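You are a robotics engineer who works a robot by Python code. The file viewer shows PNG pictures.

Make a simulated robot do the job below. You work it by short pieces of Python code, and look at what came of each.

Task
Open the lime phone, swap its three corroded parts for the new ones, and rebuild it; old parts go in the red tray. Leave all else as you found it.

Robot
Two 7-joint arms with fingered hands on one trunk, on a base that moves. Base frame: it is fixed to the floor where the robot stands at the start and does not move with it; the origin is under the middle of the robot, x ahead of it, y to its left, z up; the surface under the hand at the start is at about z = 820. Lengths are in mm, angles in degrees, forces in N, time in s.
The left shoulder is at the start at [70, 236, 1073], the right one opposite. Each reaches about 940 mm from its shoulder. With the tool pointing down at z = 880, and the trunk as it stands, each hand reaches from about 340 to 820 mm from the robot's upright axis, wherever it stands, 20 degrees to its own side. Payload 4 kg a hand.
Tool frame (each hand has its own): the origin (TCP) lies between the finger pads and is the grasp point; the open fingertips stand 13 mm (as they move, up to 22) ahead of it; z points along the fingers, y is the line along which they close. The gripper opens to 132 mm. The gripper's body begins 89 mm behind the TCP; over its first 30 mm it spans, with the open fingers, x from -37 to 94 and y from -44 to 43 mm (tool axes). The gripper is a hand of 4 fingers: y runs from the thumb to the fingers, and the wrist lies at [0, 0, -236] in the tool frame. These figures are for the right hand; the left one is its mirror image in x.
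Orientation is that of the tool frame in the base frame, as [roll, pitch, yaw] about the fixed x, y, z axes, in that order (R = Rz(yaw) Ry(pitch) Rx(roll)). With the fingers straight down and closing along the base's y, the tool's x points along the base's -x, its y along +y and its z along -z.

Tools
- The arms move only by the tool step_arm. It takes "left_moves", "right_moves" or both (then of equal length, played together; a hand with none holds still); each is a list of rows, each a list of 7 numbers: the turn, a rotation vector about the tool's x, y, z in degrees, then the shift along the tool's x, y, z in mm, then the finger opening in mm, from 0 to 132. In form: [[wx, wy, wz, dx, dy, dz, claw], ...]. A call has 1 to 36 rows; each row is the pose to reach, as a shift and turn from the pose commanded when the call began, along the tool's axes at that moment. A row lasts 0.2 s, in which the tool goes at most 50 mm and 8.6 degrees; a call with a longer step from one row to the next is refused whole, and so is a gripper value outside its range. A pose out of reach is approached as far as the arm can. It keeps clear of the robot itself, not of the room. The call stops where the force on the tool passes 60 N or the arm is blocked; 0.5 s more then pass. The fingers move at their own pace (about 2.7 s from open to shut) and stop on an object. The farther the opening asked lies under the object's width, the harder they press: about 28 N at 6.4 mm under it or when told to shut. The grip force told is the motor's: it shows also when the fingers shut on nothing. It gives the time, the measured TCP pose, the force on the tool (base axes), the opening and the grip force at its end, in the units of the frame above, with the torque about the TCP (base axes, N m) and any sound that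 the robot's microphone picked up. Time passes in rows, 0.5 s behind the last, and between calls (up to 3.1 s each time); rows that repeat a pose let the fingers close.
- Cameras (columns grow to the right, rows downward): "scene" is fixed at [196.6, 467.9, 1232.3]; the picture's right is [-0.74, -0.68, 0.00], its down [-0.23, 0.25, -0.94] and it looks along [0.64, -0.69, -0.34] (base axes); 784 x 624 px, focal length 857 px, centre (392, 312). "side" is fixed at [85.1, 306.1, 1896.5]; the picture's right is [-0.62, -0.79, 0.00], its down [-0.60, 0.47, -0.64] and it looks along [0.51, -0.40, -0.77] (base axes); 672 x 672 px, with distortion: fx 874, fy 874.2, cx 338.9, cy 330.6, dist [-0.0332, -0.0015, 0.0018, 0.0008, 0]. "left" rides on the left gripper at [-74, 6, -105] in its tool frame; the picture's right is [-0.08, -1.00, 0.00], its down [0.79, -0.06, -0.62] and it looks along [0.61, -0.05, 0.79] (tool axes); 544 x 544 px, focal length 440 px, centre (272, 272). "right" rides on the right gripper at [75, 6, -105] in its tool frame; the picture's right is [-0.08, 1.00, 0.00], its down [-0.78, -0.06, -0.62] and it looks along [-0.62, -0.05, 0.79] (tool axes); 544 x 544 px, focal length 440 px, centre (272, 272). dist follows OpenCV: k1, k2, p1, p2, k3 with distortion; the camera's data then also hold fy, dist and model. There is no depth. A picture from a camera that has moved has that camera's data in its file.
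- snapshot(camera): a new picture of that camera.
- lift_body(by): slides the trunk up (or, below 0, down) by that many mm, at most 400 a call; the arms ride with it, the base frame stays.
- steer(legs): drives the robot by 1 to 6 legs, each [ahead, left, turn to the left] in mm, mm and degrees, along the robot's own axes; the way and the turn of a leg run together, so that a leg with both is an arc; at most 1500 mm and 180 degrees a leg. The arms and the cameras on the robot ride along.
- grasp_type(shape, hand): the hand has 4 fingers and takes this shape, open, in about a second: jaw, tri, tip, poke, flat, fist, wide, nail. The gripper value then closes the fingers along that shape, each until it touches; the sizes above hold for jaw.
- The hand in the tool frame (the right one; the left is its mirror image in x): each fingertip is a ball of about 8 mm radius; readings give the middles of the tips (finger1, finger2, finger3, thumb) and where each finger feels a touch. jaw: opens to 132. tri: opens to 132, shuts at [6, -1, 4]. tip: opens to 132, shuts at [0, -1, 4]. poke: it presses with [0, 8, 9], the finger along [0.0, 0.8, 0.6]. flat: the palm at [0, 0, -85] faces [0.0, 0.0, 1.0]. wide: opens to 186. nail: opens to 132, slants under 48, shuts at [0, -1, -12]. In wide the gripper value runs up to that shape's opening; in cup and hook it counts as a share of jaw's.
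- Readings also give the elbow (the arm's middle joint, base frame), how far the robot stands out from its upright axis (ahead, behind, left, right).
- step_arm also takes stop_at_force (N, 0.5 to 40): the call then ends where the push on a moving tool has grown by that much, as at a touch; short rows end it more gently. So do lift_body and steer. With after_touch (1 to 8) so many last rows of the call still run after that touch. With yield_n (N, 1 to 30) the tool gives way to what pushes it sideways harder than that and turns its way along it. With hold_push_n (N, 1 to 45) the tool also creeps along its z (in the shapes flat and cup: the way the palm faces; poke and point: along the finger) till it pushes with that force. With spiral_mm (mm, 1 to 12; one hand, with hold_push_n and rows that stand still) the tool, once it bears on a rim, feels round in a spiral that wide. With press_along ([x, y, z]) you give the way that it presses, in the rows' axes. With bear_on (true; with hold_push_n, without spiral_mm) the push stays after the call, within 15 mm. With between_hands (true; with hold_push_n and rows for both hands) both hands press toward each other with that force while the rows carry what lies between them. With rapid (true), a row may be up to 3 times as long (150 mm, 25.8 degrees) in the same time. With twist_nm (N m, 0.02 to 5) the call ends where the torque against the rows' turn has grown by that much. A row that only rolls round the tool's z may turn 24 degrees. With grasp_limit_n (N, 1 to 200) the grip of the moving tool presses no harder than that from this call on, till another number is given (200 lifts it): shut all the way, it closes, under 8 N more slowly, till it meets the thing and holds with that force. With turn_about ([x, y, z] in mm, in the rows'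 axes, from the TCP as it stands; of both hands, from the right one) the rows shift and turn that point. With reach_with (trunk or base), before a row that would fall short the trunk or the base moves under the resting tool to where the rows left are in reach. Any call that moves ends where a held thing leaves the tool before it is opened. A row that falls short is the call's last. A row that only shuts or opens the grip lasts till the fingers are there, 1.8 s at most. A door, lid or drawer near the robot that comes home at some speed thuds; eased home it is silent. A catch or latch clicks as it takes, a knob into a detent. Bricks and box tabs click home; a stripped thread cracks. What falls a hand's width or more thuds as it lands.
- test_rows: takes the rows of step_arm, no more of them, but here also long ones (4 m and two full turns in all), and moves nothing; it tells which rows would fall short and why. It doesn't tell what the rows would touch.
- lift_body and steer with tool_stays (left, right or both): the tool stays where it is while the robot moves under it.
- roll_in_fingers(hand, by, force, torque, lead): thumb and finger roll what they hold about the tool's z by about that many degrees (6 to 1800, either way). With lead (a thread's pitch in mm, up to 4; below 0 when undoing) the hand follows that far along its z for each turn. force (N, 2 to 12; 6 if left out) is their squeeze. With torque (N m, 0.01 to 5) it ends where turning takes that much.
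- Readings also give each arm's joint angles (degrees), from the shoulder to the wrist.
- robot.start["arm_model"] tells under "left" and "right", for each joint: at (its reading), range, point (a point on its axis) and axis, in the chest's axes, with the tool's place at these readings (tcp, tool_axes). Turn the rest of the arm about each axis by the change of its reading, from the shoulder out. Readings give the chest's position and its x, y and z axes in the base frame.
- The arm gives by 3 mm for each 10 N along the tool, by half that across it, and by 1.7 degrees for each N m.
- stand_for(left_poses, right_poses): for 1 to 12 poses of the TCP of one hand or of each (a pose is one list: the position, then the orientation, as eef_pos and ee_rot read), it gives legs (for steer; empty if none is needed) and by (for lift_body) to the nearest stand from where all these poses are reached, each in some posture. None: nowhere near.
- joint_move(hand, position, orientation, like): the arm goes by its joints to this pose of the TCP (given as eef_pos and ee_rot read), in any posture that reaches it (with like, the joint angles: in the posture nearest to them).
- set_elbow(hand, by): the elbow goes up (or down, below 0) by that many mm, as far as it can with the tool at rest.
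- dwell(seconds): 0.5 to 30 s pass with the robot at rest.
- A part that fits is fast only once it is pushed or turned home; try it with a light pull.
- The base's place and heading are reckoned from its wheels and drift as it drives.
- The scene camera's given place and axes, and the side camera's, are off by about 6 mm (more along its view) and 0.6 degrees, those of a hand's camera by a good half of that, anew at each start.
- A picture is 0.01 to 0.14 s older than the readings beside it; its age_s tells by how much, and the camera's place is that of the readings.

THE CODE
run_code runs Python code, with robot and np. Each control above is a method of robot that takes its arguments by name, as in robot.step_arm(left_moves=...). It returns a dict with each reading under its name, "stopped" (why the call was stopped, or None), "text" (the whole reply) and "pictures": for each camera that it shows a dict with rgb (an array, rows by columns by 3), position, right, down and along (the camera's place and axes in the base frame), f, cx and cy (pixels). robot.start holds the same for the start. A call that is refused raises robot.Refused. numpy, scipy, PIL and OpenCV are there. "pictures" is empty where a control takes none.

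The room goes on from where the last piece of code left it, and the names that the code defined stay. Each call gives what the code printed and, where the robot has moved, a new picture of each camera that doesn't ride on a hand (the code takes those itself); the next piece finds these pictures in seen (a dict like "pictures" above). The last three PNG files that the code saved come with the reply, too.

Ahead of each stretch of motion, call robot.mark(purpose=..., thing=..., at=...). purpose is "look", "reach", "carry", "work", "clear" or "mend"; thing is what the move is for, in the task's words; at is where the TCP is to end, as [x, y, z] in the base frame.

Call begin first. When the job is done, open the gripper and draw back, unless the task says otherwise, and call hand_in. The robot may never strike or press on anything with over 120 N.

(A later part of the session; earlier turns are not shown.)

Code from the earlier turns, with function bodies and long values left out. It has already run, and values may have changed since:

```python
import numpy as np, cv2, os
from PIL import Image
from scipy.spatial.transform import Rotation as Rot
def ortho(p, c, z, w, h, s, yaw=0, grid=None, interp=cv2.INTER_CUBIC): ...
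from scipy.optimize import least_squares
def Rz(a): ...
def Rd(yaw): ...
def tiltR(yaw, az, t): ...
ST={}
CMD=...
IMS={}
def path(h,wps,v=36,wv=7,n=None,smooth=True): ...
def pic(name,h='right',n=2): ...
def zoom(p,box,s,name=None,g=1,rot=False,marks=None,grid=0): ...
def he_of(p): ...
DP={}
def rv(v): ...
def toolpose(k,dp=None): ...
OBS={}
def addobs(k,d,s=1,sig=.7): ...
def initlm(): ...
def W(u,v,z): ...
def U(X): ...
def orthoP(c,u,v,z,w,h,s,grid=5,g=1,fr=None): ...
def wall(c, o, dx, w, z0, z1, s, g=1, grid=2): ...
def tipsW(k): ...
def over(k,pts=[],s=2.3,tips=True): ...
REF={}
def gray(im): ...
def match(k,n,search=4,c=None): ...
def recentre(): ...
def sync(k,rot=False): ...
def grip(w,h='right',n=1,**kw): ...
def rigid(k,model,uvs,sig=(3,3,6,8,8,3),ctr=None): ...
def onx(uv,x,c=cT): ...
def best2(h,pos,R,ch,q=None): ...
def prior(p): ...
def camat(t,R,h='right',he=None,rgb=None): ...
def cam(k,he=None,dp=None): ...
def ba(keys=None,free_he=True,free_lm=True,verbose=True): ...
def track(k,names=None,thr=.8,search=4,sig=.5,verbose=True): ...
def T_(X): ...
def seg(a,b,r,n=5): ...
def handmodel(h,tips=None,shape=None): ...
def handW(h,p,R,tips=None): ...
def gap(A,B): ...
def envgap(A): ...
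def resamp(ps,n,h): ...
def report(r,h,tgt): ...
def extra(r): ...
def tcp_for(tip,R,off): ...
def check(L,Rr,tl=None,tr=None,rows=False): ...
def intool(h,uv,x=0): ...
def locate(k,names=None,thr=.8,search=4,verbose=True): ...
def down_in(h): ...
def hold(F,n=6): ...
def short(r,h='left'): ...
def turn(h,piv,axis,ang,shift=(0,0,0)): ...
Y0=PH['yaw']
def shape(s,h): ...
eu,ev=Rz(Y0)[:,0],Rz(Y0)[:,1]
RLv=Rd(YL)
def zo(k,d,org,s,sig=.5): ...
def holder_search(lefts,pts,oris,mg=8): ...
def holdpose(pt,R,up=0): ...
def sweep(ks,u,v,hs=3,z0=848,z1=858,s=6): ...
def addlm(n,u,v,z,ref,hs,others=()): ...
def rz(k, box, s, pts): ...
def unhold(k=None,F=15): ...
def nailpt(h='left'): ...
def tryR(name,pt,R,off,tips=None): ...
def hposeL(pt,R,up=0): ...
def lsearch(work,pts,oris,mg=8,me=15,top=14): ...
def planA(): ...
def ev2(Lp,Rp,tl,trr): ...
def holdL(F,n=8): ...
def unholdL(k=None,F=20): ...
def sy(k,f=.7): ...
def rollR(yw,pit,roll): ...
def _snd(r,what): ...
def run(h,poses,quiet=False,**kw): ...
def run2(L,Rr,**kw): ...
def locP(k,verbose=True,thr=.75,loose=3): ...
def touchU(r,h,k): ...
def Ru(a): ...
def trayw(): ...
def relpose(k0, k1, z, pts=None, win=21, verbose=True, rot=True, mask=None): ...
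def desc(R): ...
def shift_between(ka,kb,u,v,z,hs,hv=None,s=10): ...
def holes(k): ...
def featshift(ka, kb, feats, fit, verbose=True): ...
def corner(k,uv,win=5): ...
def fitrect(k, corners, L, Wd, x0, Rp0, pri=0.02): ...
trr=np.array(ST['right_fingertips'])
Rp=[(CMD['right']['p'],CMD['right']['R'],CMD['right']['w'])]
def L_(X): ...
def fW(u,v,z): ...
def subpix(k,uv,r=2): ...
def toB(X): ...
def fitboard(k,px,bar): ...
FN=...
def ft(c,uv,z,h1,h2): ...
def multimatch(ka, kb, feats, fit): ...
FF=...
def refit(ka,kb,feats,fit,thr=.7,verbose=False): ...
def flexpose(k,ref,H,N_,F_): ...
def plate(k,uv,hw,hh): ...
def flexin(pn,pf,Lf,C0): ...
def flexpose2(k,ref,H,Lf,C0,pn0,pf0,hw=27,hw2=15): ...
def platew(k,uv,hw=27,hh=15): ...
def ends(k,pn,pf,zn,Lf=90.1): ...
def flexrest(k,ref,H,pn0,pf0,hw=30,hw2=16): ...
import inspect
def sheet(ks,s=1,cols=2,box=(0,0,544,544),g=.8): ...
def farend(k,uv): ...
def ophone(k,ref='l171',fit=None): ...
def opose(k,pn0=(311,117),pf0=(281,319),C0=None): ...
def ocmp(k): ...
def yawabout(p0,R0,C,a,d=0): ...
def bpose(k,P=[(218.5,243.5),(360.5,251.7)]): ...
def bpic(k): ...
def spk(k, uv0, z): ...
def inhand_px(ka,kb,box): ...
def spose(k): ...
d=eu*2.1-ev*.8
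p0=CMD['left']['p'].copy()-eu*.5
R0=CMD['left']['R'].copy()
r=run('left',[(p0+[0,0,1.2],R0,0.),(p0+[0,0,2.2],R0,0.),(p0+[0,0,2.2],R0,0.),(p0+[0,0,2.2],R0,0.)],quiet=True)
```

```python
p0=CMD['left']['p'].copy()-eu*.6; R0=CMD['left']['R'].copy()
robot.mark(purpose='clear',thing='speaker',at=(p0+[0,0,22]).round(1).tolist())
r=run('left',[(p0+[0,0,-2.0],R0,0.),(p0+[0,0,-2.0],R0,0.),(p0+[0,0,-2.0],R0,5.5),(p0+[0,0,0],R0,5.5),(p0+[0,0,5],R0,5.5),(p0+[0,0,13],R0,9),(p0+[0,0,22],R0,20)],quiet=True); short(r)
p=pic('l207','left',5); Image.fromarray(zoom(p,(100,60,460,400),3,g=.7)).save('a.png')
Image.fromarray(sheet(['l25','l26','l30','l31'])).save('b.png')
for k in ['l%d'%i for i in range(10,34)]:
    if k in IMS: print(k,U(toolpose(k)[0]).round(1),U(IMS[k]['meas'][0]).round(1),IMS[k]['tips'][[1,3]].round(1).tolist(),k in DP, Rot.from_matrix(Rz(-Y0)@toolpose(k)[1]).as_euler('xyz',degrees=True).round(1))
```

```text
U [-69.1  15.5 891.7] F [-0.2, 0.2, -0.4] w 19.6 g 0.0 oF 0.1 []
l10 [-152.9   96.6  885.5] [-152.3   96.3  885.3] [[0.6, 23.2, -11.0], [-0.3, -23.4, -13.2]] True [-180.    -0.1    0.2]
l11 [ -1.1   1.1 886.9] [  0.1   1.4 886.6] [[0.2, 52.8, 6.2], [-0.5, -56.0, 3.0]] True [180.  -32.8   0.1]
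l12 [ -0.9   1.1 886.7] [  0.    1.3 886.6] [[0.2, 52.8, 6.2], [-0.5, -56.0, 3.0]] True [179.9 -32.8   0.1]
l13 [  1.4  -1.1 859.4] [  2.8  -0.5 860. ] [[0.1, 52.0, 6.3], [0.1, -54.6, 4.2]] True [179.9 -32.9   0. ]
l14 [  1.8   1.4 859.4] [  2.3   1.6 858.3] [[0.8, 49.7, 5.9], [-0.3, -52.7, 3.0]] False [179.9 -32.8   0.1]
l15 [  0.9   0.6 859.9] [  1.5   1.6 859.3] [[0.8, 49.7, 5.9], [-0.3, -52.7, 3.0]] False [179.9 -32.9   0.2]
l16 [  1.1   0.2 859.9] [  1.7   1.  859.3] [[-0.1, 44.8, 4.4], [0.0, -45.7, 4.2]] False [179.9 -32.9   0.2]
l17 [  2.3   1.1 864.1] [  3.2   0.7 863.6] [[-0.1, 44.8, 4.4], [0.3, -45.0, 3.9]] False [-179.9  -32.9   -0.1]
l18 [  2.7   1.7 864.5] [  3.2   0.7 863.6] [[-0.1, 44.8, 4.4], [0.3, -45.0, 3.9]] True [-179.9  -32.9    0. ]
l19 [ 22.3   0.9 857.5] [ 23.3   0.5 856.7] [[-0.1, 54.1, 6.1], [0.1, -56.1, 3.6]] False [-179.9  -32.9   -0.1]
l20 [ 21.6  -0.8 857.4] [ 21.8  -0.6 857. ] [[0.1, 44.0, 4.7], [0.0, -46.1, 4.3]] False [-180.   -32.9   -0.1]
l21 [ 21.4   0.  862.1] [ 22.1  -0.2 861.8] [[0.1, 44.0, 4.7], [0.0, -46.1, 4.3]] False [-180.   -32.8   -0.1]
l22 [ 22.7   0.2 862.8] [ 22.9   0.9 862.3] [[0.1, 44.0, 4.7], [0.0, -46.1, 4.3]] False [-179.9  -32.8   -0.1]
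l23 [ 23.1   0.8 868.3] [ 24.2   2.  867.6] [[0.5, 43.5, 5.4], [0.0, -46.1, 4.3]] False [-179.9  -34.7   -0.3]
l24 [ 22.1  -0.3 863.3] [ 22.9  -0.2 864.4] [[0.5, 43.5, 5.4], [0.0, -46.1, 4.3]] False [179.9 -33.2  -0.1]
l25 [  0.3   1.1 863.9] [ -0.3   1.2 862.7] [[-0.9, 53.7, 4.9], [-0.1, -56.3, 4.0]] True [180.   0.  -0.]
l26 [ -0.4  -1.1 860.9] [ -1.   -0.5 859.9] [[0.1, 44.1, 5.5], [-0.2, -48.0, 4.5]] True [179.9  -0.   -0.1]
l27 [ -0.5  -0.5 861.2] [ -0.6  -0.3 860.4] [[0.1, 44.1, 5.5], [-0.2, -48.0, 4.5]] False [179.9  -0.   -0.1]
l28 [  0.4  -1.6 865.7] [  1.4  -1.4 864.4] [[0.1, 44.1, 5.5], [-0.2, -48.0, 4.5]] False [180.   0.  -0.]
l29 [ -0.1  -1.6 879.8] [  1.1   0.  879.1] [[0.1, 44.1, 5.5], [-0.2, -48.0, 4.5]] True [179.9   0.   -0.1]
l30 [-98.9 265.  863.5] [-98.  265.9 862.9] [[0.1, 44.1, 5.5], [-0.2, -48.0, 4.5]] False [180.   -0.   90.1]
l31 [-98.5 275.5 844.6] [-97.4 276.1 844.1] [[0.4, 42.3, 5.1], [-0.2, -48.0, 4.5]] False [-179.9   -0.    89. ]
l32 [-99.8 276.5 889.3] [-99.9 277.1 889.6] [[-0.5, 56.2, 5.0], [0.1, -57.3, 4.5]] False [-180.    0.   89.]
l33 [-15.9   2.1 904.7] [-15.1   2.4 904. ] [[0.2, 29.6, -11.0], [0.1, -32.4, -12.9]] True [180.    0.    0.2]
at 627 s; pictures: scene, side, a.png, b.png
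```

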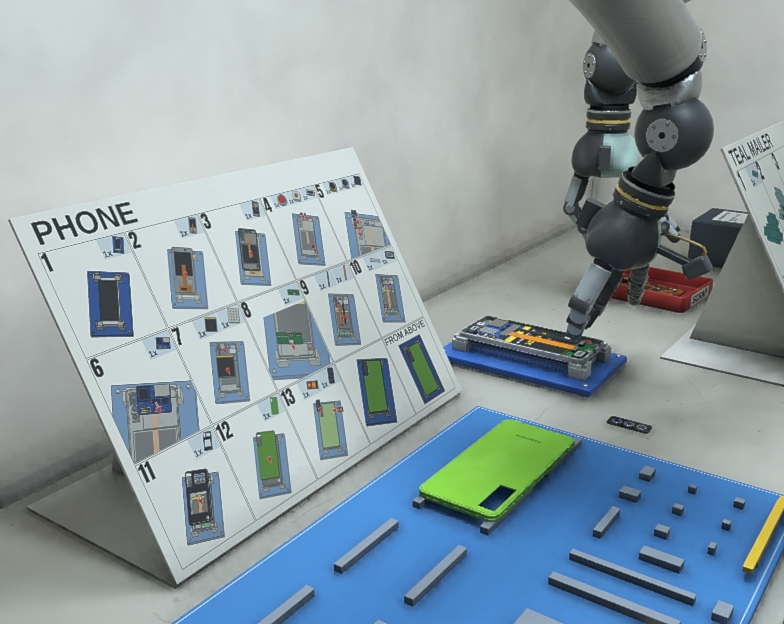

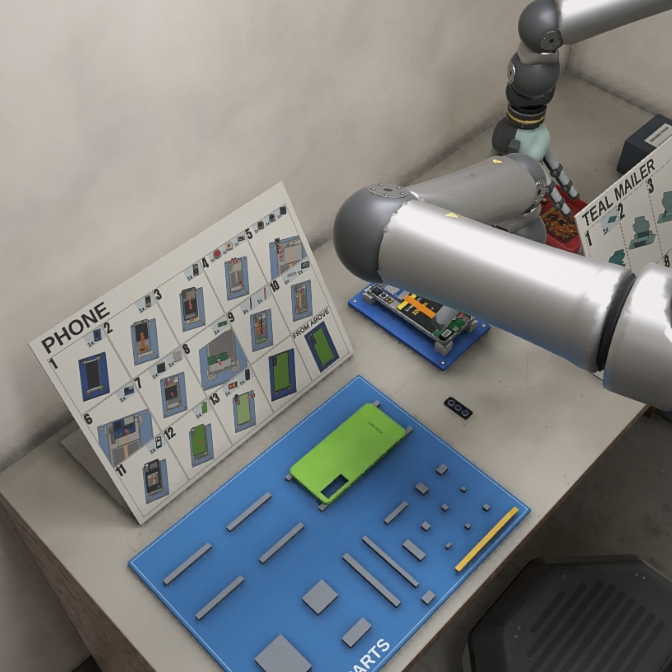

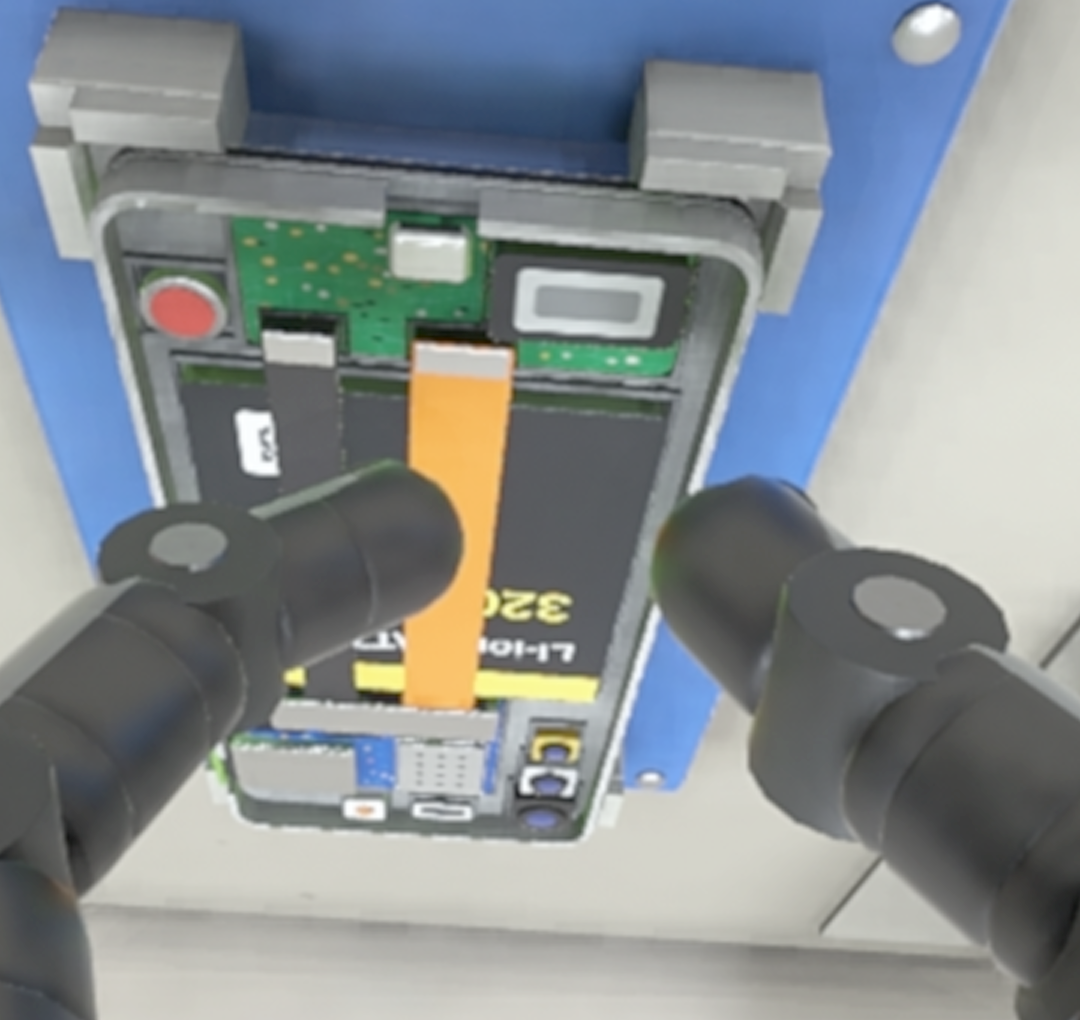

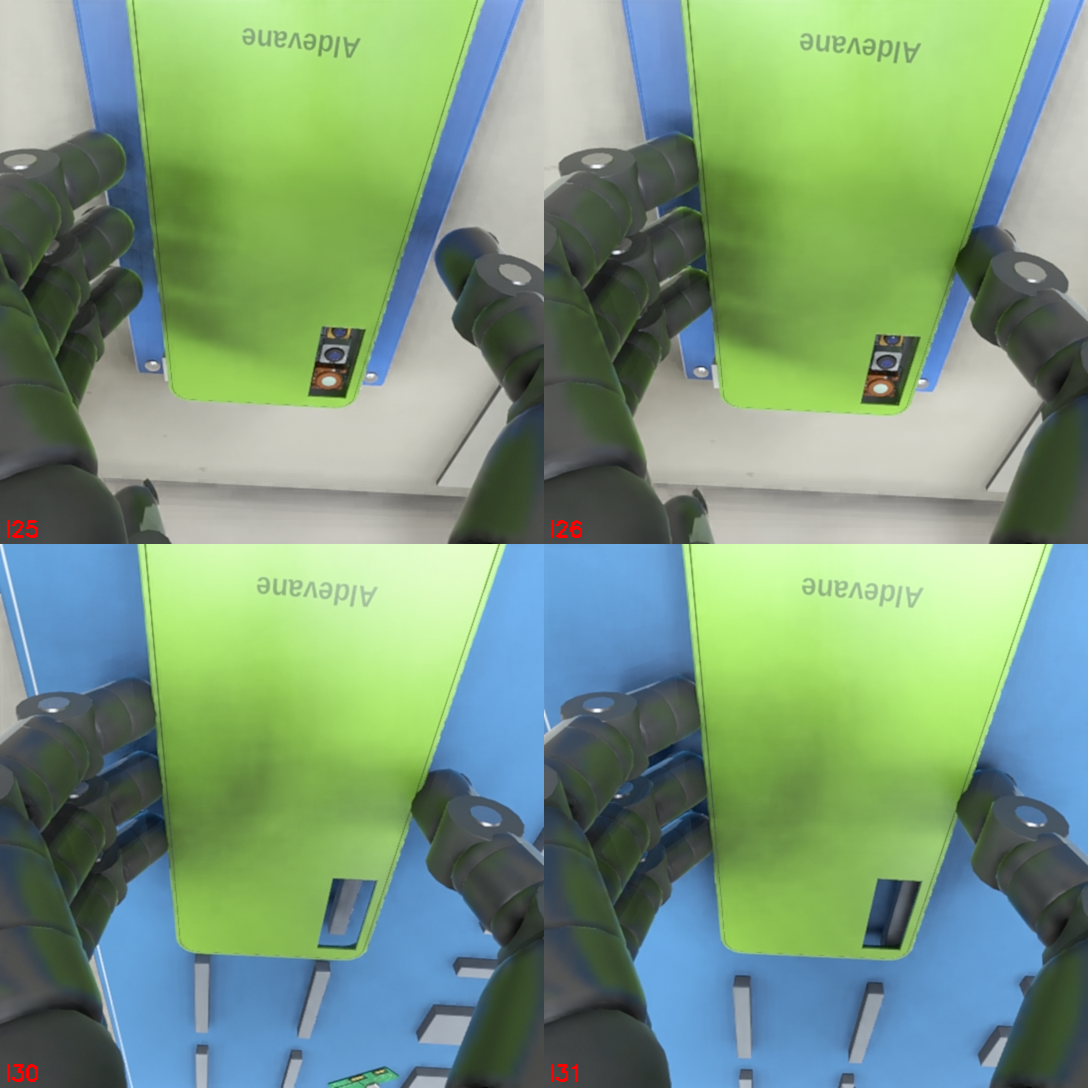

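```python
RC=Rd(Y0+268.8)
print(Rot.from_matrix(Rz(-Y0)@RC).as_euler('xyz',degrees=True))
t1=W(-100,274,893)
Lp=path('left',[(W(-78,70,905),Rz(18)@tiltR(Y0+180,Y0,15),45),(t1,RC,100)])
tip_l=np.array(ST['left_fingertips'])
print(len(Lp)); ok=check(Lp,Rp,tip_l,trr,rows=True)
if ok:
    robot.mark(purpose='reach',thing='lime back cover',at=W(-100,276,844.5).round(1).tolist())
    r=run('left',Lp,quiet=True,grasp_limit_n=15); short(r)
    r=shape('jaw','left'); print(r['left_fingertips'],r['left_width'])
    p=pic('l208','left',4); Image.fromarray(sheet(['l32','l208'])).save('a.png')
```

```text
[180.    0.   88.8]
15
rows 15 hand gap min 155 end 368 env L 47 R 140
['every row is in reach']
U [-100.3  274.   893.4] F [-0.1, 0.3, 0.2] w 97.1 g 0.0 oF 0.3 []
[[-22.9, 75.0, 5.7], [-0.6, 73.5, 5.1], [22.9, 75.1, 5.3], [0.0, -74.8, 3.7]] 132.0
at 632 s; pictures: scene, side, a.png
```

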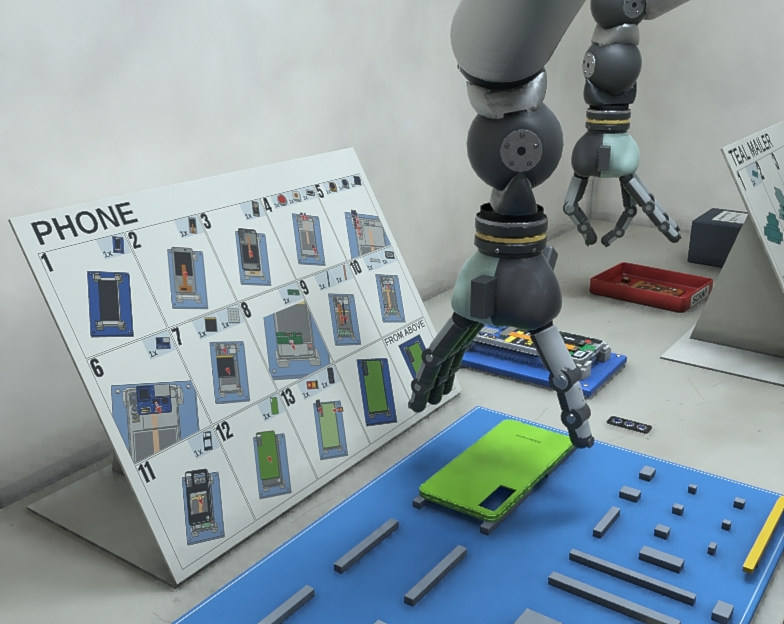

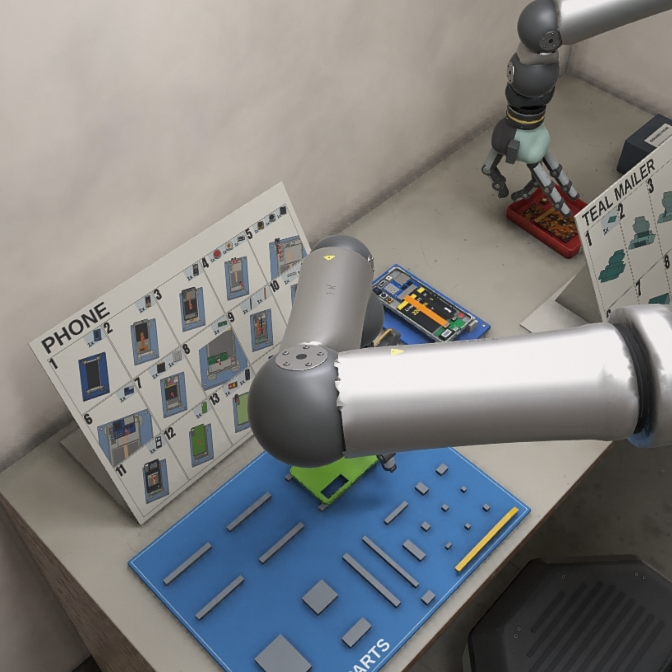

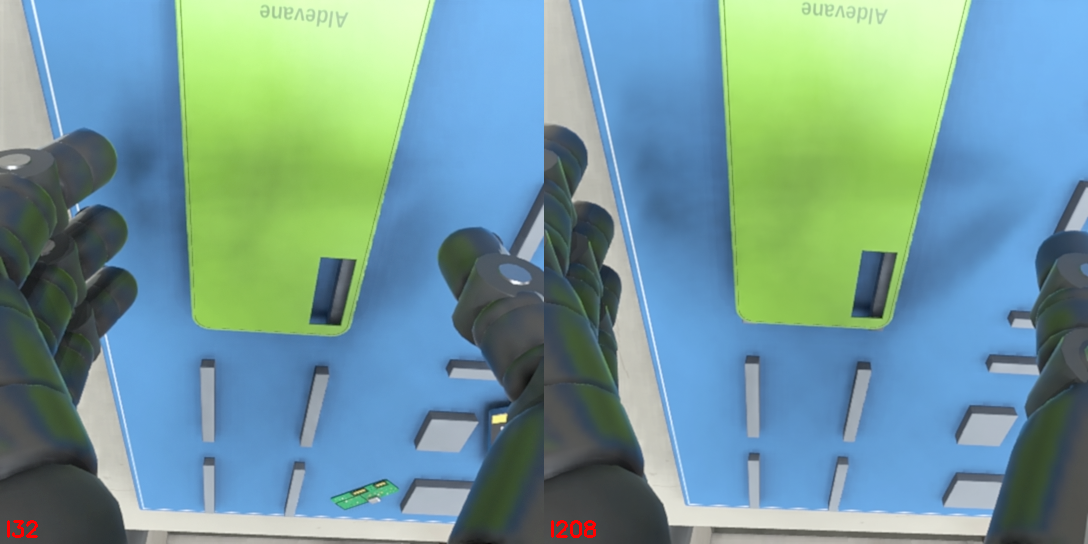

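```python
def covfr(k,ref,z,zr,guess,yaw):
    # 2-D pose of the cover in picture k (phone-frame coords of its centre, yaw), by matching patches with picture ref where it lies at home
    pts={'txt':(-50,0,7,16),'win':(55,26,24,10),'cR':(78,-34,8,8),'cL':(78,34,8,8)}
    c0=np.array(guess,float)
    for it in range(3):
        A_=[];B_=[];sc=[]
        for n,(u,v,hu,hv) in pts.items():
            s=8; m_=4 if it==0 else 2
            ctr=c0+(Rz(yaw)@[u,v,0])[:2]
            A=ortho(cam(k),W(ctr[0],ctr[1],0),z,2*hv+2*m_,2*hu+2*m_,s,Y0+yaw)[...,1].astype(np.float32); B=ortho(cam(ref),W(u,v,0),zr,2*hv,2*hu,s,Y0)[...,1].astype(np.float32)
            if n!='txt':
                f=lambda I:np.clip((I[...,1].astype(np.float32)-I[...,2])/60,0,1)
                A=f(ortho(cam(k),W(ctr[0],ctr[1],0),z,2*hv+2*m_,2*hu+2*m_,s,Y0+yaw)); B=f(ortho(cam(ref),W(u,v,0),zr,2*hv,2*hu,s,Y0))
            else: A-=cv2.GaussianBlur(A,(0,0),16); B-=cv2.GaussianBlur(B,(0,0),16)
            _,mx,_,(x,y)=cv2.minMaxLoc(cv2.matchTemplate(A,B,cv2.TM_CCOEFF_NORMED))
            d=np.array([m_-y/s,m_-x/s]); sc.append((n,d.round(2).tolist(),round(mx,2)))
            if mx>.55: A_.append([u,v]); B_.append(ctr+(Rz(yaw)@[d[0],d[1],0])[:2])
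        A_=np.array(A_,float);B_=np.array(B_)
        s_=least_squares(lambda x:((Rz(x[2])[:2,:2]@A_.T).T+x[:2]-B_).ravel(),[c0[0],c0[1],yaw]); c0=s_.x[:2]; yaw=s_.x[2]
    print(k,c0.round(2),round(yaw,2),sc,s_.fun.round(2)); return c0,yaw
Image.fromarray(np.hstack([orthoP(cam('l25'),0,0,857.6,90,180,5,grid=10),ortho(cam('l208'),W(-100.7,275.5,0),842.3,90,180,5,Y0+89.5)])).save('a.png')
for z in (841.5,842.3,843): covfr('l208','l25',z,857.6,(-100.7,275.5),89.5)
```

```text
l208 [-101.54  272.17] 89.02 [('txt', [1.0, 0.0], 0.58), ('win', [0.12, -0.25], 0.92), ('cR', [-0.62, 0.62], 0.99), ('cL', [-0.5, -0.38], 0.96)] [-0.03 -1.   -0.25 -0.12  0.64  0.61 -0.36  0.51]
l208 [-101.49  271.64] 89.01 [('txt', [1.5, 0.12], 0.56), ('win', [0.0, -0.38], 0.93), ('cR', [-0.75, 0.88], 0.99), ('cL', [-0.62, -0.62], 0.96)] [ 0.03 -1.47 -0.36  0.05  0.92  0.73 -0.58  0.69]
l208 [-101.67  270.43] 88.82 [('txt', [2.0, -0.25], 0.28), ('win', [0.5, -0.38], 0.93), ('cR', [-0.25, 1.12], 0.99), ('cL', [-0.25, -0.75], 0.95)] [-0.41 -0.47  1.14  0.17 -0.73  0.3 ]
at 632 s; pictures: a.png
```

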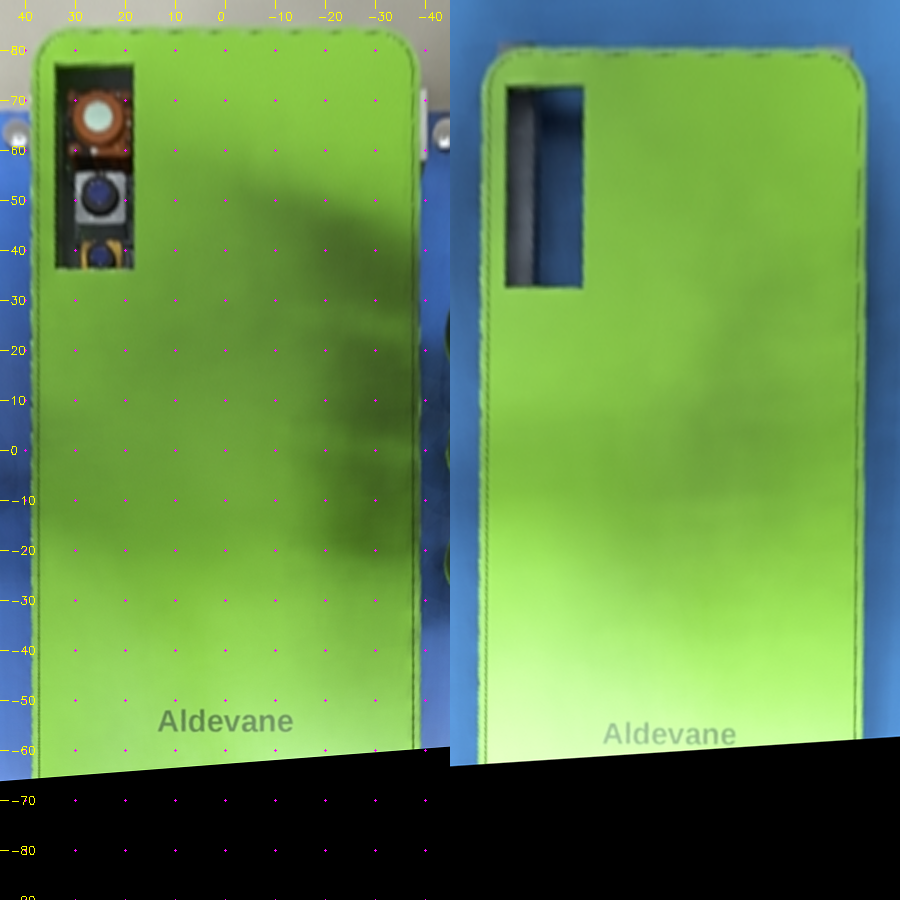

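```python
src=inspect.getsource(covfr).replace("'txt':(-50,0,7,16)","'txt':(-54.5,0,3.5,15)"); exec(src)
for z,zr in ((842,858.7),(842.5,858.7),(842,858.2)): covfr('l208','l25',z,zr,(-101.5,272.5),89.)
covfr('l32','l25',842,858.7,(-101.5,276),89.)
for k in ['l26','l29','l31']:
    t,R=toolpose(k); print(k,U(t))
    for dz in (1.5,2.5,3.5):
        try: covfr(k,'l25',t[2]-dz,858.7,U(t)[:2]+([0,1] if k!='l31' else [-1,0]),0 if k!='l31' else 89.)
        except Exception as e: print(e)
```

```text
l208 [-101.84  272.82] 88.86 [('txt', [0.5, -0.38], 0.46), ('win', [0.12, -0.12], 0.92), ('cR', [-0.12, 0.38], 1.0), ('cL', [-0.12, -0.25], 0.96)] [-0.14 -0.16  0.38  0.06 -0.24  0.1 ]
l208 [-101.7   272.36] 88.91 [('txt', [1.0, -0.38], 0.45), ('win', [0.25, -0.25], 0.92), ('cR', [-0.12, 0.5], 1.0), ('cL', [-0.25, -0.38], 0.96)] [-0.21 -0.3   0.54  0.09 -0.33  0.2 ]
l208 [-101.69  272.16] 88.92 [('txt', [1.12, -0.38], 0.43), ('win', [0.25, -0.25], 0.92), ('cR', [-0.12, 0.62], 0.99), ('cL', [-0.25, -0.38], 0.96)] [-0.24 -0.3   0.62  0.1  -0.38  0.2 ]
l32 [-101.73  276.38] 89.03 [('txt', [0.38, 0.0], 0.64), ('win', [0.25, 0.0], 0.92), ('cR', [-0.38, 0.38], 0.99), ('cL', [-0.25, -0.12], 0.95)] [-0.08 -0.37 -0.07 -0.25  0.32  0.37 -0.18  0.26]
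l26 [ -0.43  -1.08 860.85]
l26 [-0.84  0.98] -0.05 [('txt', [0.25, 0.12], 0.98), ('win', [-0.12, -0.12], 0.98), ('cR', [0.0, 0.12], 1.0), ('cL', [-0.12, -0.12], 1.0)] [-0.25 -0.09  0.13  0.12 -0.02 -0.14  0.14  0.11]
l26 [0.2  1.09] 0.02 [('txt', [-0.62, 0.0], 0.97), ('win', [0.0, 0.0], 0.98), ('cR', [0.38, -0.25], 1.0), ('cL', [0.25, 0.25], 1.0)] [ 0.63 -0.03 -0.01  0.   -0.36  0.26 -0.26 -0.24]
l26 [1.29 1.27] -0.01 [('txt', [-1.5, 0.0], 0.94), ('win', [0.12, 0.12], 0.98), ('cR', [0.75, -0.75], 1.0), ('cL', [0.62, 0.5], 0.99)] [ 1.5   0.01 -0.12 -0.16 -0.77  0.7  -0.61 -0.55]
l29 [ -0.1   -1.61 879.82]
l29 [-0.52  0.67] 0.14 [('txt', [0.0, 0.25], 0.97), ('win', [-0.38, 0.0], 0.87), ('cR', [0.25, -0.12], 1.0), ('cL', [0.0, -0.12], 0.99)] [-0.04 -0.15  0.36 -0.02 -0.32  0.08 -0.    0.08]
l29 [0.58 0.78] 0.15 [('txt', [-0.88, 0.12], 0.99), ('win', [-0.25, 0.12], 0.87), ('cR', [0.62, -0.5], 1.0), ('cL', [0.38, 0.12], 0.99)] [ 0.84 -0.09  0.23 -0.17 -0.69  0.44 -0.39 -0.18]
l29 [1.64 0.96] 0.17 [('txt', [-1.75, 0.0], 0.96), ('win', [-0.12, 0.38], 0.86), ('cR', [1.0, -0.88], 1.0), ('cL', [0.75, 0.5], 0.99)] [ 1.72 -0.01  0.09 -0.37 -1.03  0.88 -0.78 -0.5 ]
l31 [-98.48 275.55 844.63]
l31 [-101.15  275.08] 89.04 [('txt', [0.38, 0.0], 0.99), ('win', [0.25, 0.0], 0.91), ('cR', [-0.38, 0.38], 0.99), ('cL', [-0.25, -0.38], 0.96)] [-0.07 -0.38  0.01 -0.24  0.41  0.34 -0.34  0.28]
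l31 [-101.27  276.15] 89.06 [('txt', [-0.5, 0.0], 0.97), ('win', [0.25, 0.12], 0.9), ('cR', [0.12, 0.0], 0.99), ('cL', [0.12, -0.12], 0.96)] [-0.05  0.5   0.13 -0.24  0.02 -0.15 -0.1  -0.11]
l31 [-101.4   277.18] 89.08 [('txt', [-1.38, -0.12], 0.92), ('win', [0.38, 0.25], 0.89), ('cR', [0.5, -0.38], 0.99), ('cL', [0.5, 0.25], 0.97)] [-0.1   1.38  0.24 -0.38 -0.39 -0.49  0.24 -0.51]
at 632 s; pictures: none, as the robot has not moved
```

```python
RC=Rz(88.9)@RLv
tgt=W(-99.55,273.1,843.9)
Lp=path('left',[(W(-99.55,273.1,868),RC,100),(W(-99.55,273.1,850),RC,88),(tgt,RC,86)],v=10)
print(len(Lp))
r=run('left',Lp+[Lp[-1]],quiet=True); short(r)
k='l209'; p=pic(k,'left',4); t,R=toolpose(k); print(U(t),r['left_fingertips'])
for dz in (1,2,3): covfr(k,'l25',t[2]-dz,858.7,(-101.8,273),89.)
Image.fromarray(sheet(['l31',k])).save('a.png')
```

```text
7
U [-101.1  274.2  844.6] F [0.1, 0.6, 0.4] w 85.3 g 0.1 oF -0.9 []
[-100.96  273.54  844.95] [[-23.0, 50.4, 4.8], [-0.1, 50.9, 5.4], [23.2, 51.1, 5.3], [-0.5, -53.7, 3.7]]
l209 [-101.01  272.31] 89.08 [('txt', [1.62, 0.12], 0.95), ('win', [0.0, -0.25], 0.92), ('cR', [-0.75, 1.0], 0.99), ('cL', [-0.88, -0.88], 0.95)] [ 0.06 -1.63 -0.24  0.01  1.03  0.72 -0.84  0.9 ]
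l209 [-101.14  273.37] 89.05 [('txt', [0.75, 0.12], 0.97), ('win', [0.12, -0.12], 0.92), ('cR', [-0.38, 0.62], 0.99), ('cL', [-0.5, -0.5], 0.95)] [ 0.03 -0.75 -0.15 -0.11  0.62  0.34 -0.5   0.52]
l209 [-101.27  274.43] 89.06 [('txt', [-0.12, 0.0], 0.98), ('win', [0.25, 0.12], 0.91), ('cR', [0.0, 0.25], 0.99), ('cL', [-0.12, -0.25], 0.96)] [-0.03  0.13  0.09 -0.25  0.22 -0.   -0.28  0.13]
at 634 s; pictures: scene, side, a.png
```

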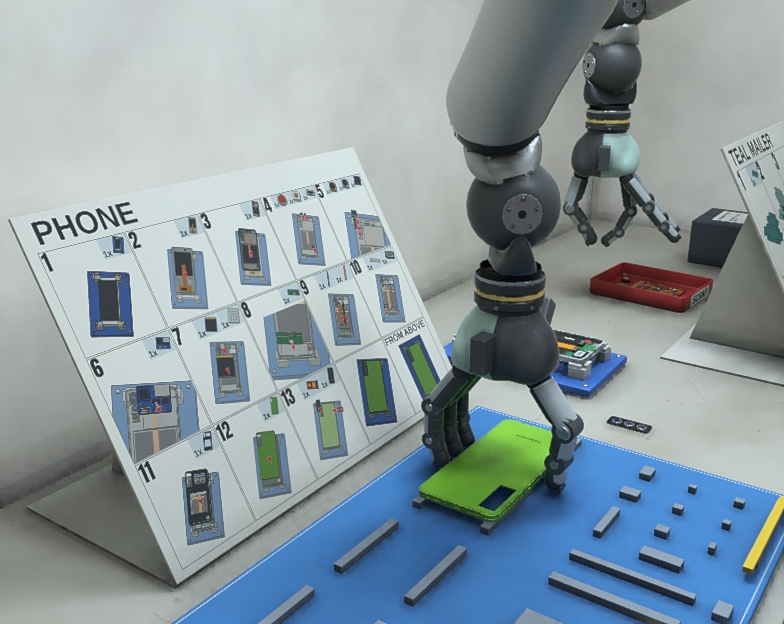

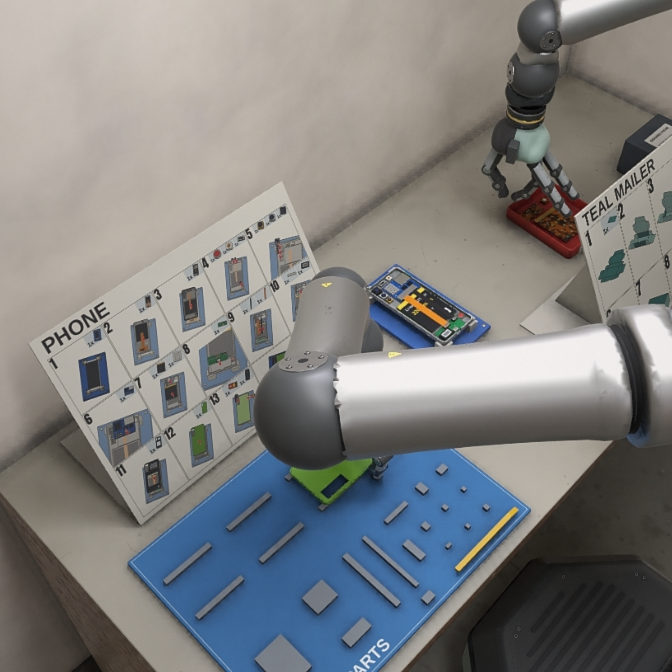

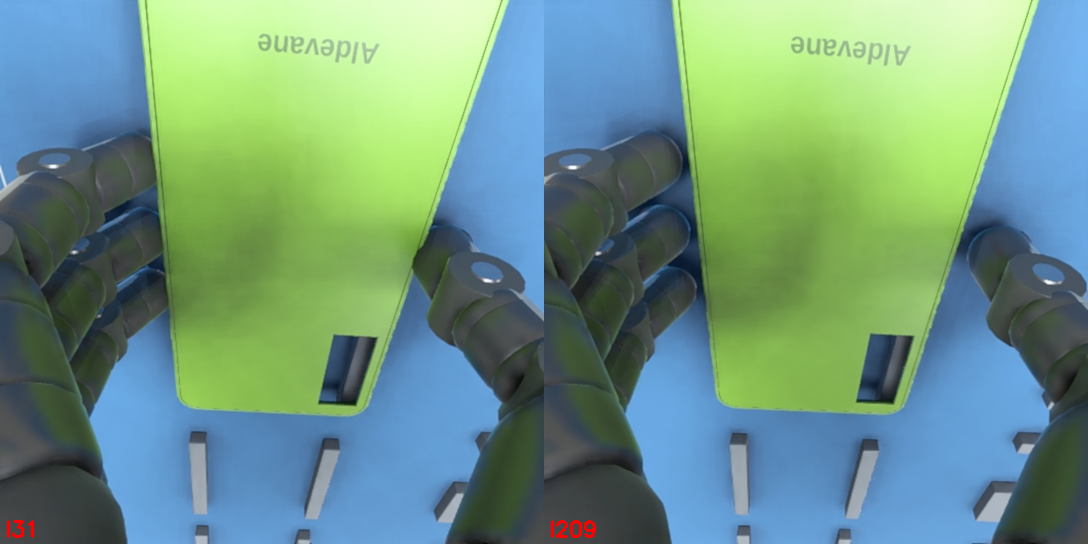

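```python
tgt=W(-98.2,273.6,842.9)
r=run('left',[(tgt,RC,82.),(tgt,RC,65.),(tgt,RC,65.),(tgt,RC,65.),(tgt,RC,65.)],quiet=True,grasp_limit_n=6); short(r)
k='l210'; p=pic(k,'left',4); t,R=toolpose(k); print(U(t),r['left_fingertips'])
for dz in (1.5,2.5): covfr(k,'l25',t[2]-dz,858.7,(-101.8,273),89.)
Image.fromarray(sheet(['l31',k])).save('a.png')
```

```text
U [-99.  274.3 842.8] F [0.8, 0.0, -0.3] w 73.8 g 5.8 oF 0.7 ['left_mean force: [-0.24, 0.09, -0.02]', 'left_touch: [[-23.5, 37.4, 5.1], [0.4, 37.1, 5.4], [23.4, 36.8, 4.8], [-0.1, -39.7, 4.2]]']
[-99.13 273.71 843.7 ] [[-22.4, 43.9, 4.5], [-0.3, 44.1, 5.3], [22.4, 44.3, 5.6], [0.7, -48.0, 4.0]]
l210 [-101.4   273.75] 88.79 [('txt', [0.25, -0.12], 0.98), ('win', [0.12, 0.0], 0.91), ('cR', [-0.12, 0.38], 1.0), ('cL', [-0.25, -0.38], 0.95)] [-0.02 -0.24  0.01 -0.14  0.38  0.15 -0.37  0.23]
l210 [-101.56  274.84] 88.76 [('txt', [-0.62, -0.12], 0.97), ('win', [0.38, 0.12], 0.89), ('cR', [0.25, -0.12], 1.0), ('cL', [0.25, -0.12], 0.96)] [-0.07  0.69  0.19 -0.31 -0.06 -0.2  -0.06 -0.18]
at 635 s; pictures: scene, side, a.png
```

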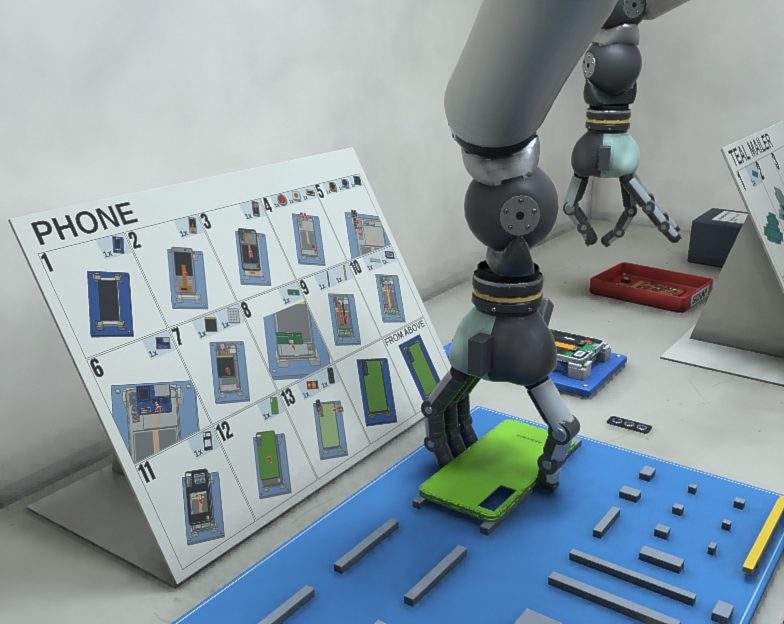

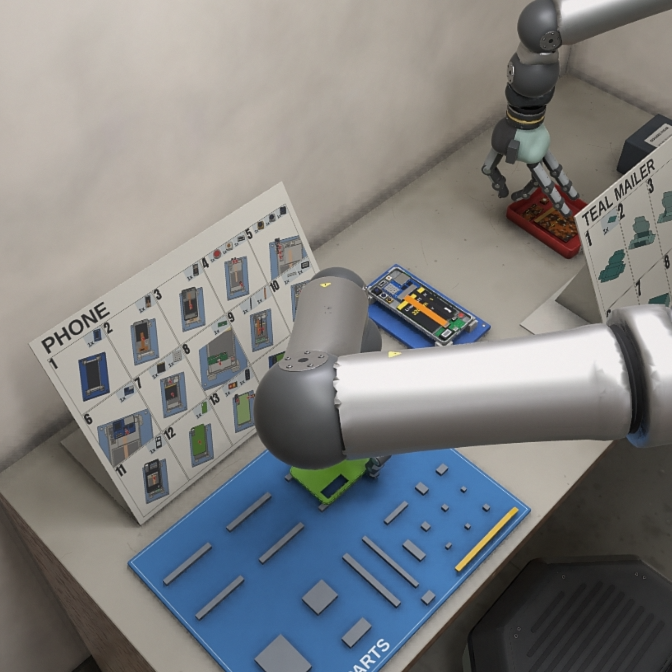

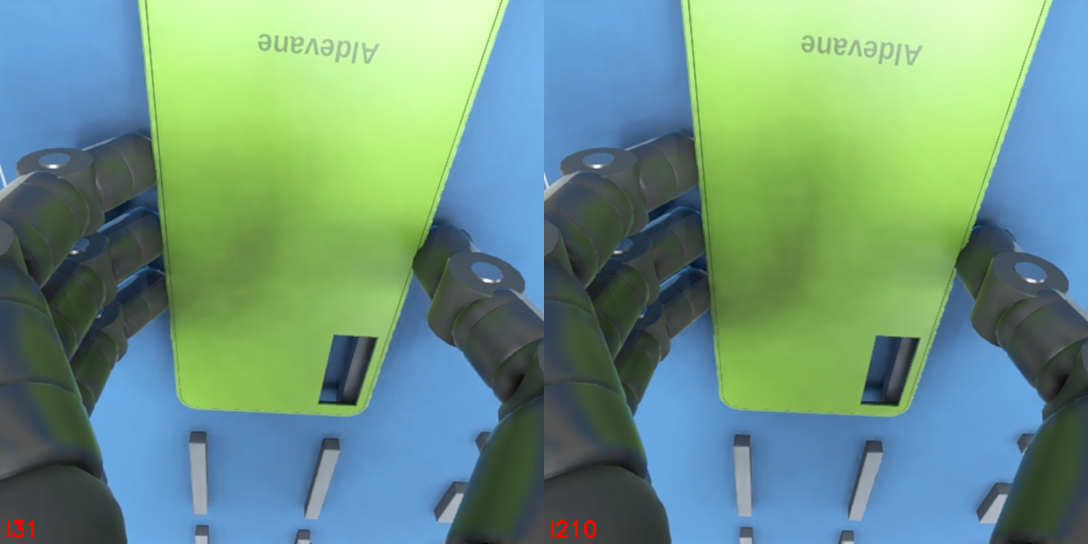

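```python
print(list(REF)); print({k:[n for (kk,n) in OBS if kk==k] for k in ['l25','l26','l29','l33','l199','l207']})
k='l207'; locP(k,thr=.7)
FQ={'n1':FN['n1'],'n2':FN['n2'],'cL':(-78,32,855.4,4,5),'cR':FN['cR'],'vb':FF['vb'],'fc':(74.5,-9.5,853.5,8,7),'fL':(78,32,855.4,7,5),'c2':(56,26,855,8,6),
    'S1':FN['S1'],'S3':(93,54,833,8,6),'pL':(-85,33,852,5,9),'pR':(-85,-33,852,5,9)}
for ref in ['l138','l89']:
    try:
        multimatch(ref,k,FQ,['n1','n2','cL','cR','vb','fc','fL','c2'])
    except Exception as e: print(ref,e)
Image.fromarray(np.hstack([orthoP(cam(k),0,0,855.4,110,200,4.4,grid=10),orthoP(cam('l33'),0,0,855.4,110,200,4.4,grid=10)])).save('a.png')
Image.fromarray(sheet(['l28','l29','l33','l207'])).save('b.png')
```

```text
['S1', 'S2', 'S3', 'S4', 'D1', 'D2', 'D3', 'D4', 'FC', 'CHP', 'VB', 'KB', 'KO', 'CH2', 'c2', 'c3']
{'l25': ['S4', 'D3'], 'l26': ['S4', 'D3'], 'l29': ['D3'], 'l33': ['S3', 'S4', 'D3', 'FC', 'EP', 'c1', 'c2', 'c3', 'Hnr', 'Hnl', 'Hfr', 'Hfl', 'P1', 'K1', 'Bnr', 'Bfr', 'Bnl', 'Bfl', 'SC', 'SH', 'BA', 'BB', 'BC', 'BD', 'BE', 'BF'], 'l199': ['FC'], 'l207': []}
l207 FC(1.4,-0.1)0.86 VB(0.9,0.3)0.84 c2(0.9,0.3)0.78 c3(0.7,0.2)0.73
l207 [-0.58 -0.64 -0.21  0.18  0.01  0.12] n 4 rms px 0.22 []
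  tool U [-70.1   14.6  892.35] rot err [0.18 0.17 0.26]
  n1 * [0.69 0.19 0.64]
  n2 * [-0.15  0.22  0.66]
  cL * [0.06 0.02 0.81]
  cR * [ 0.09 -0.06  0.79]
  vb * [-0.22  0.07  0.78]
  fc * [0.26 0.02 0.93]
  fL * [-0.18 -0.09  0.93]
  c2 * [0.03 0.08 0.93]
  S1  [-0.9  -0.72  0.98]
  S3  [-1.   -0.44  0.77]
  pL  [-0.92 -0.28  0.85]
  pR  [-0.62 -0.43  0.83]
l207 tool [-69.5   14.75 892.44] ref [-66.59   1.17 865.2 ] rot [ 2.   -9.65  0.44]
  n1 * [-0.17 -0.02  0.78]
  n2 * [-0.07  0.01  0.73]
  cL * [0.23 0.02 0.71]
  cR * [-0.17 -0.09  0.64]
  vb * [ 0.77 -0.24  0.64]
  fc * [0.05 0.09 0.94]
  fL * [ 0.42 -1.    0.41]
  c2 * [0.37 0.01 0.54]
  S1  [-0.28  0.05  0.97]
  S3  [-1.    0.57  0.77]
  pL  [0.44 0.24 0.82]
  pR  [ 0.77 -0.24  0.8 ]
l207 tool [-69.87  15.04 892.51] ref [-69.91  15.27 867.67] rot [-0.23  0.37  0.25]
at 635 s; pictures: a.png, b.png
```

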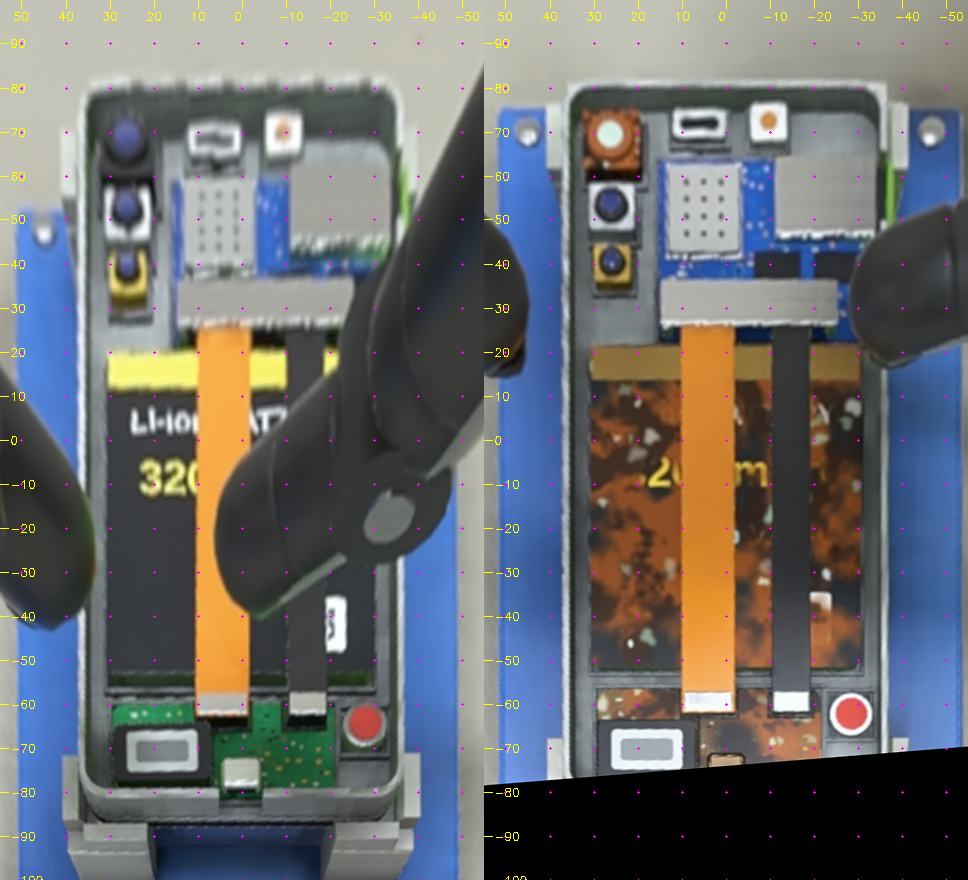

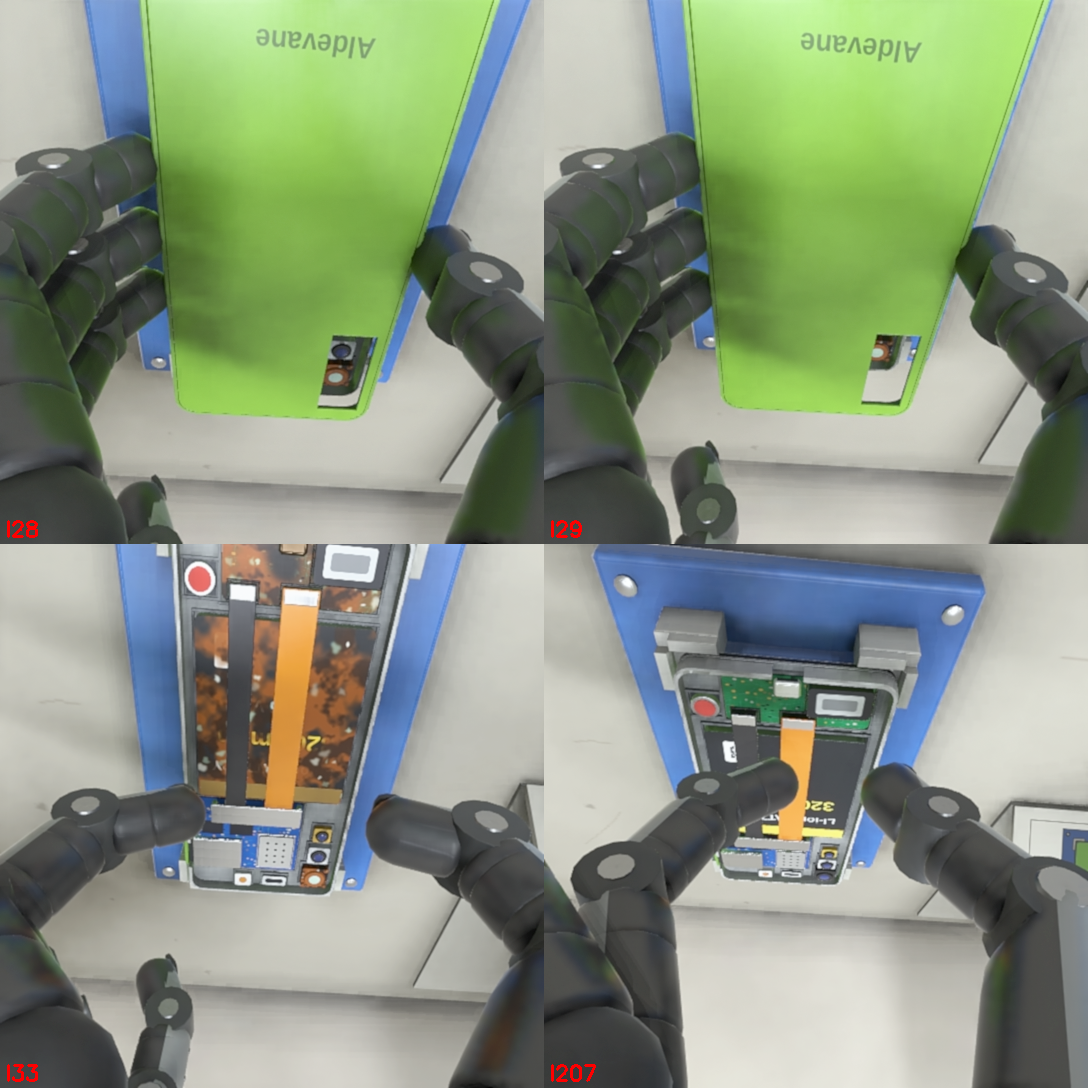

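```python
RCp=Rz(.15)@RLv
tp=W(-.5,-2.35,859.5); tgt=tp+[0,0,9]
p0=np.array(ST['left_eef_pos'])
Lp=path('left',[(p0+[0,0,10],RC,65)],n=2)
CM=dict(CMD['left']); CMD['left'].update(p=Lp[-1][0])
Lp+=path('left',[(W(-102,265,880),RC,65),(W(-108,170,895),Rz(60)@RLv,65),(W(-60,45,895),Rz(18)@RLv,65),(tgt+[0,0,16],RCp,65),(tgt+[0,0,5],RCp,65),(tgt,RCp,65)],v=28,wv=6)
CMD['left'].update(CM)
tip_l=np.array(ST['left_fingertips'])
print(len(Lp)); ok=check(Lp,Rp,tip_l,trr,rows=True)
# clearance of the carried cover itself
cp=np.array([[x,y,5,4] for x in np.linspace(-84,84,9) for y in (-41,0,37)])
g=[envgap(np.c_[p+(R@cp[:,:3].T).T,cp[:,3]]) for p,R,w in Lp]; print(np.round(g))
if ok and min(g)>12:
    robot.mark(purpose='carry',thing='lime back cover',at=tp.round(1).tolist())
    r=run('left',Lp+[Lp[-1]],quiet=True); short(r)
    p=pic('l211','left',4); Image.fromarray(sheet(['l28','l211'],s=2,box=(130,280,410,440),cols=1)).save('a.png')
```

```text
21
rows 21 hand gap min 139 end 139 env L 70 R 140
['every row is in reach']
[82. 84. 87. 97. 96. 91. 87. 83. 79. 68. 58. 48. 40. 46. 48. 45. 41. 56. 81. 86. 86.]
U [ -0.3  -0.3 867.8] F [-0.3, 0.2, -0.6] w 73.7 g 5.8 oF -0.2 ['left_touch: [[-21.9, 37.3, 5.3], [0.5, 36.9, 5.0], [23.3, 37.6, 5.0], [-0.4, -40.5, 3.7]]']
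at 641 s; pictures: scene, side, a.png
```

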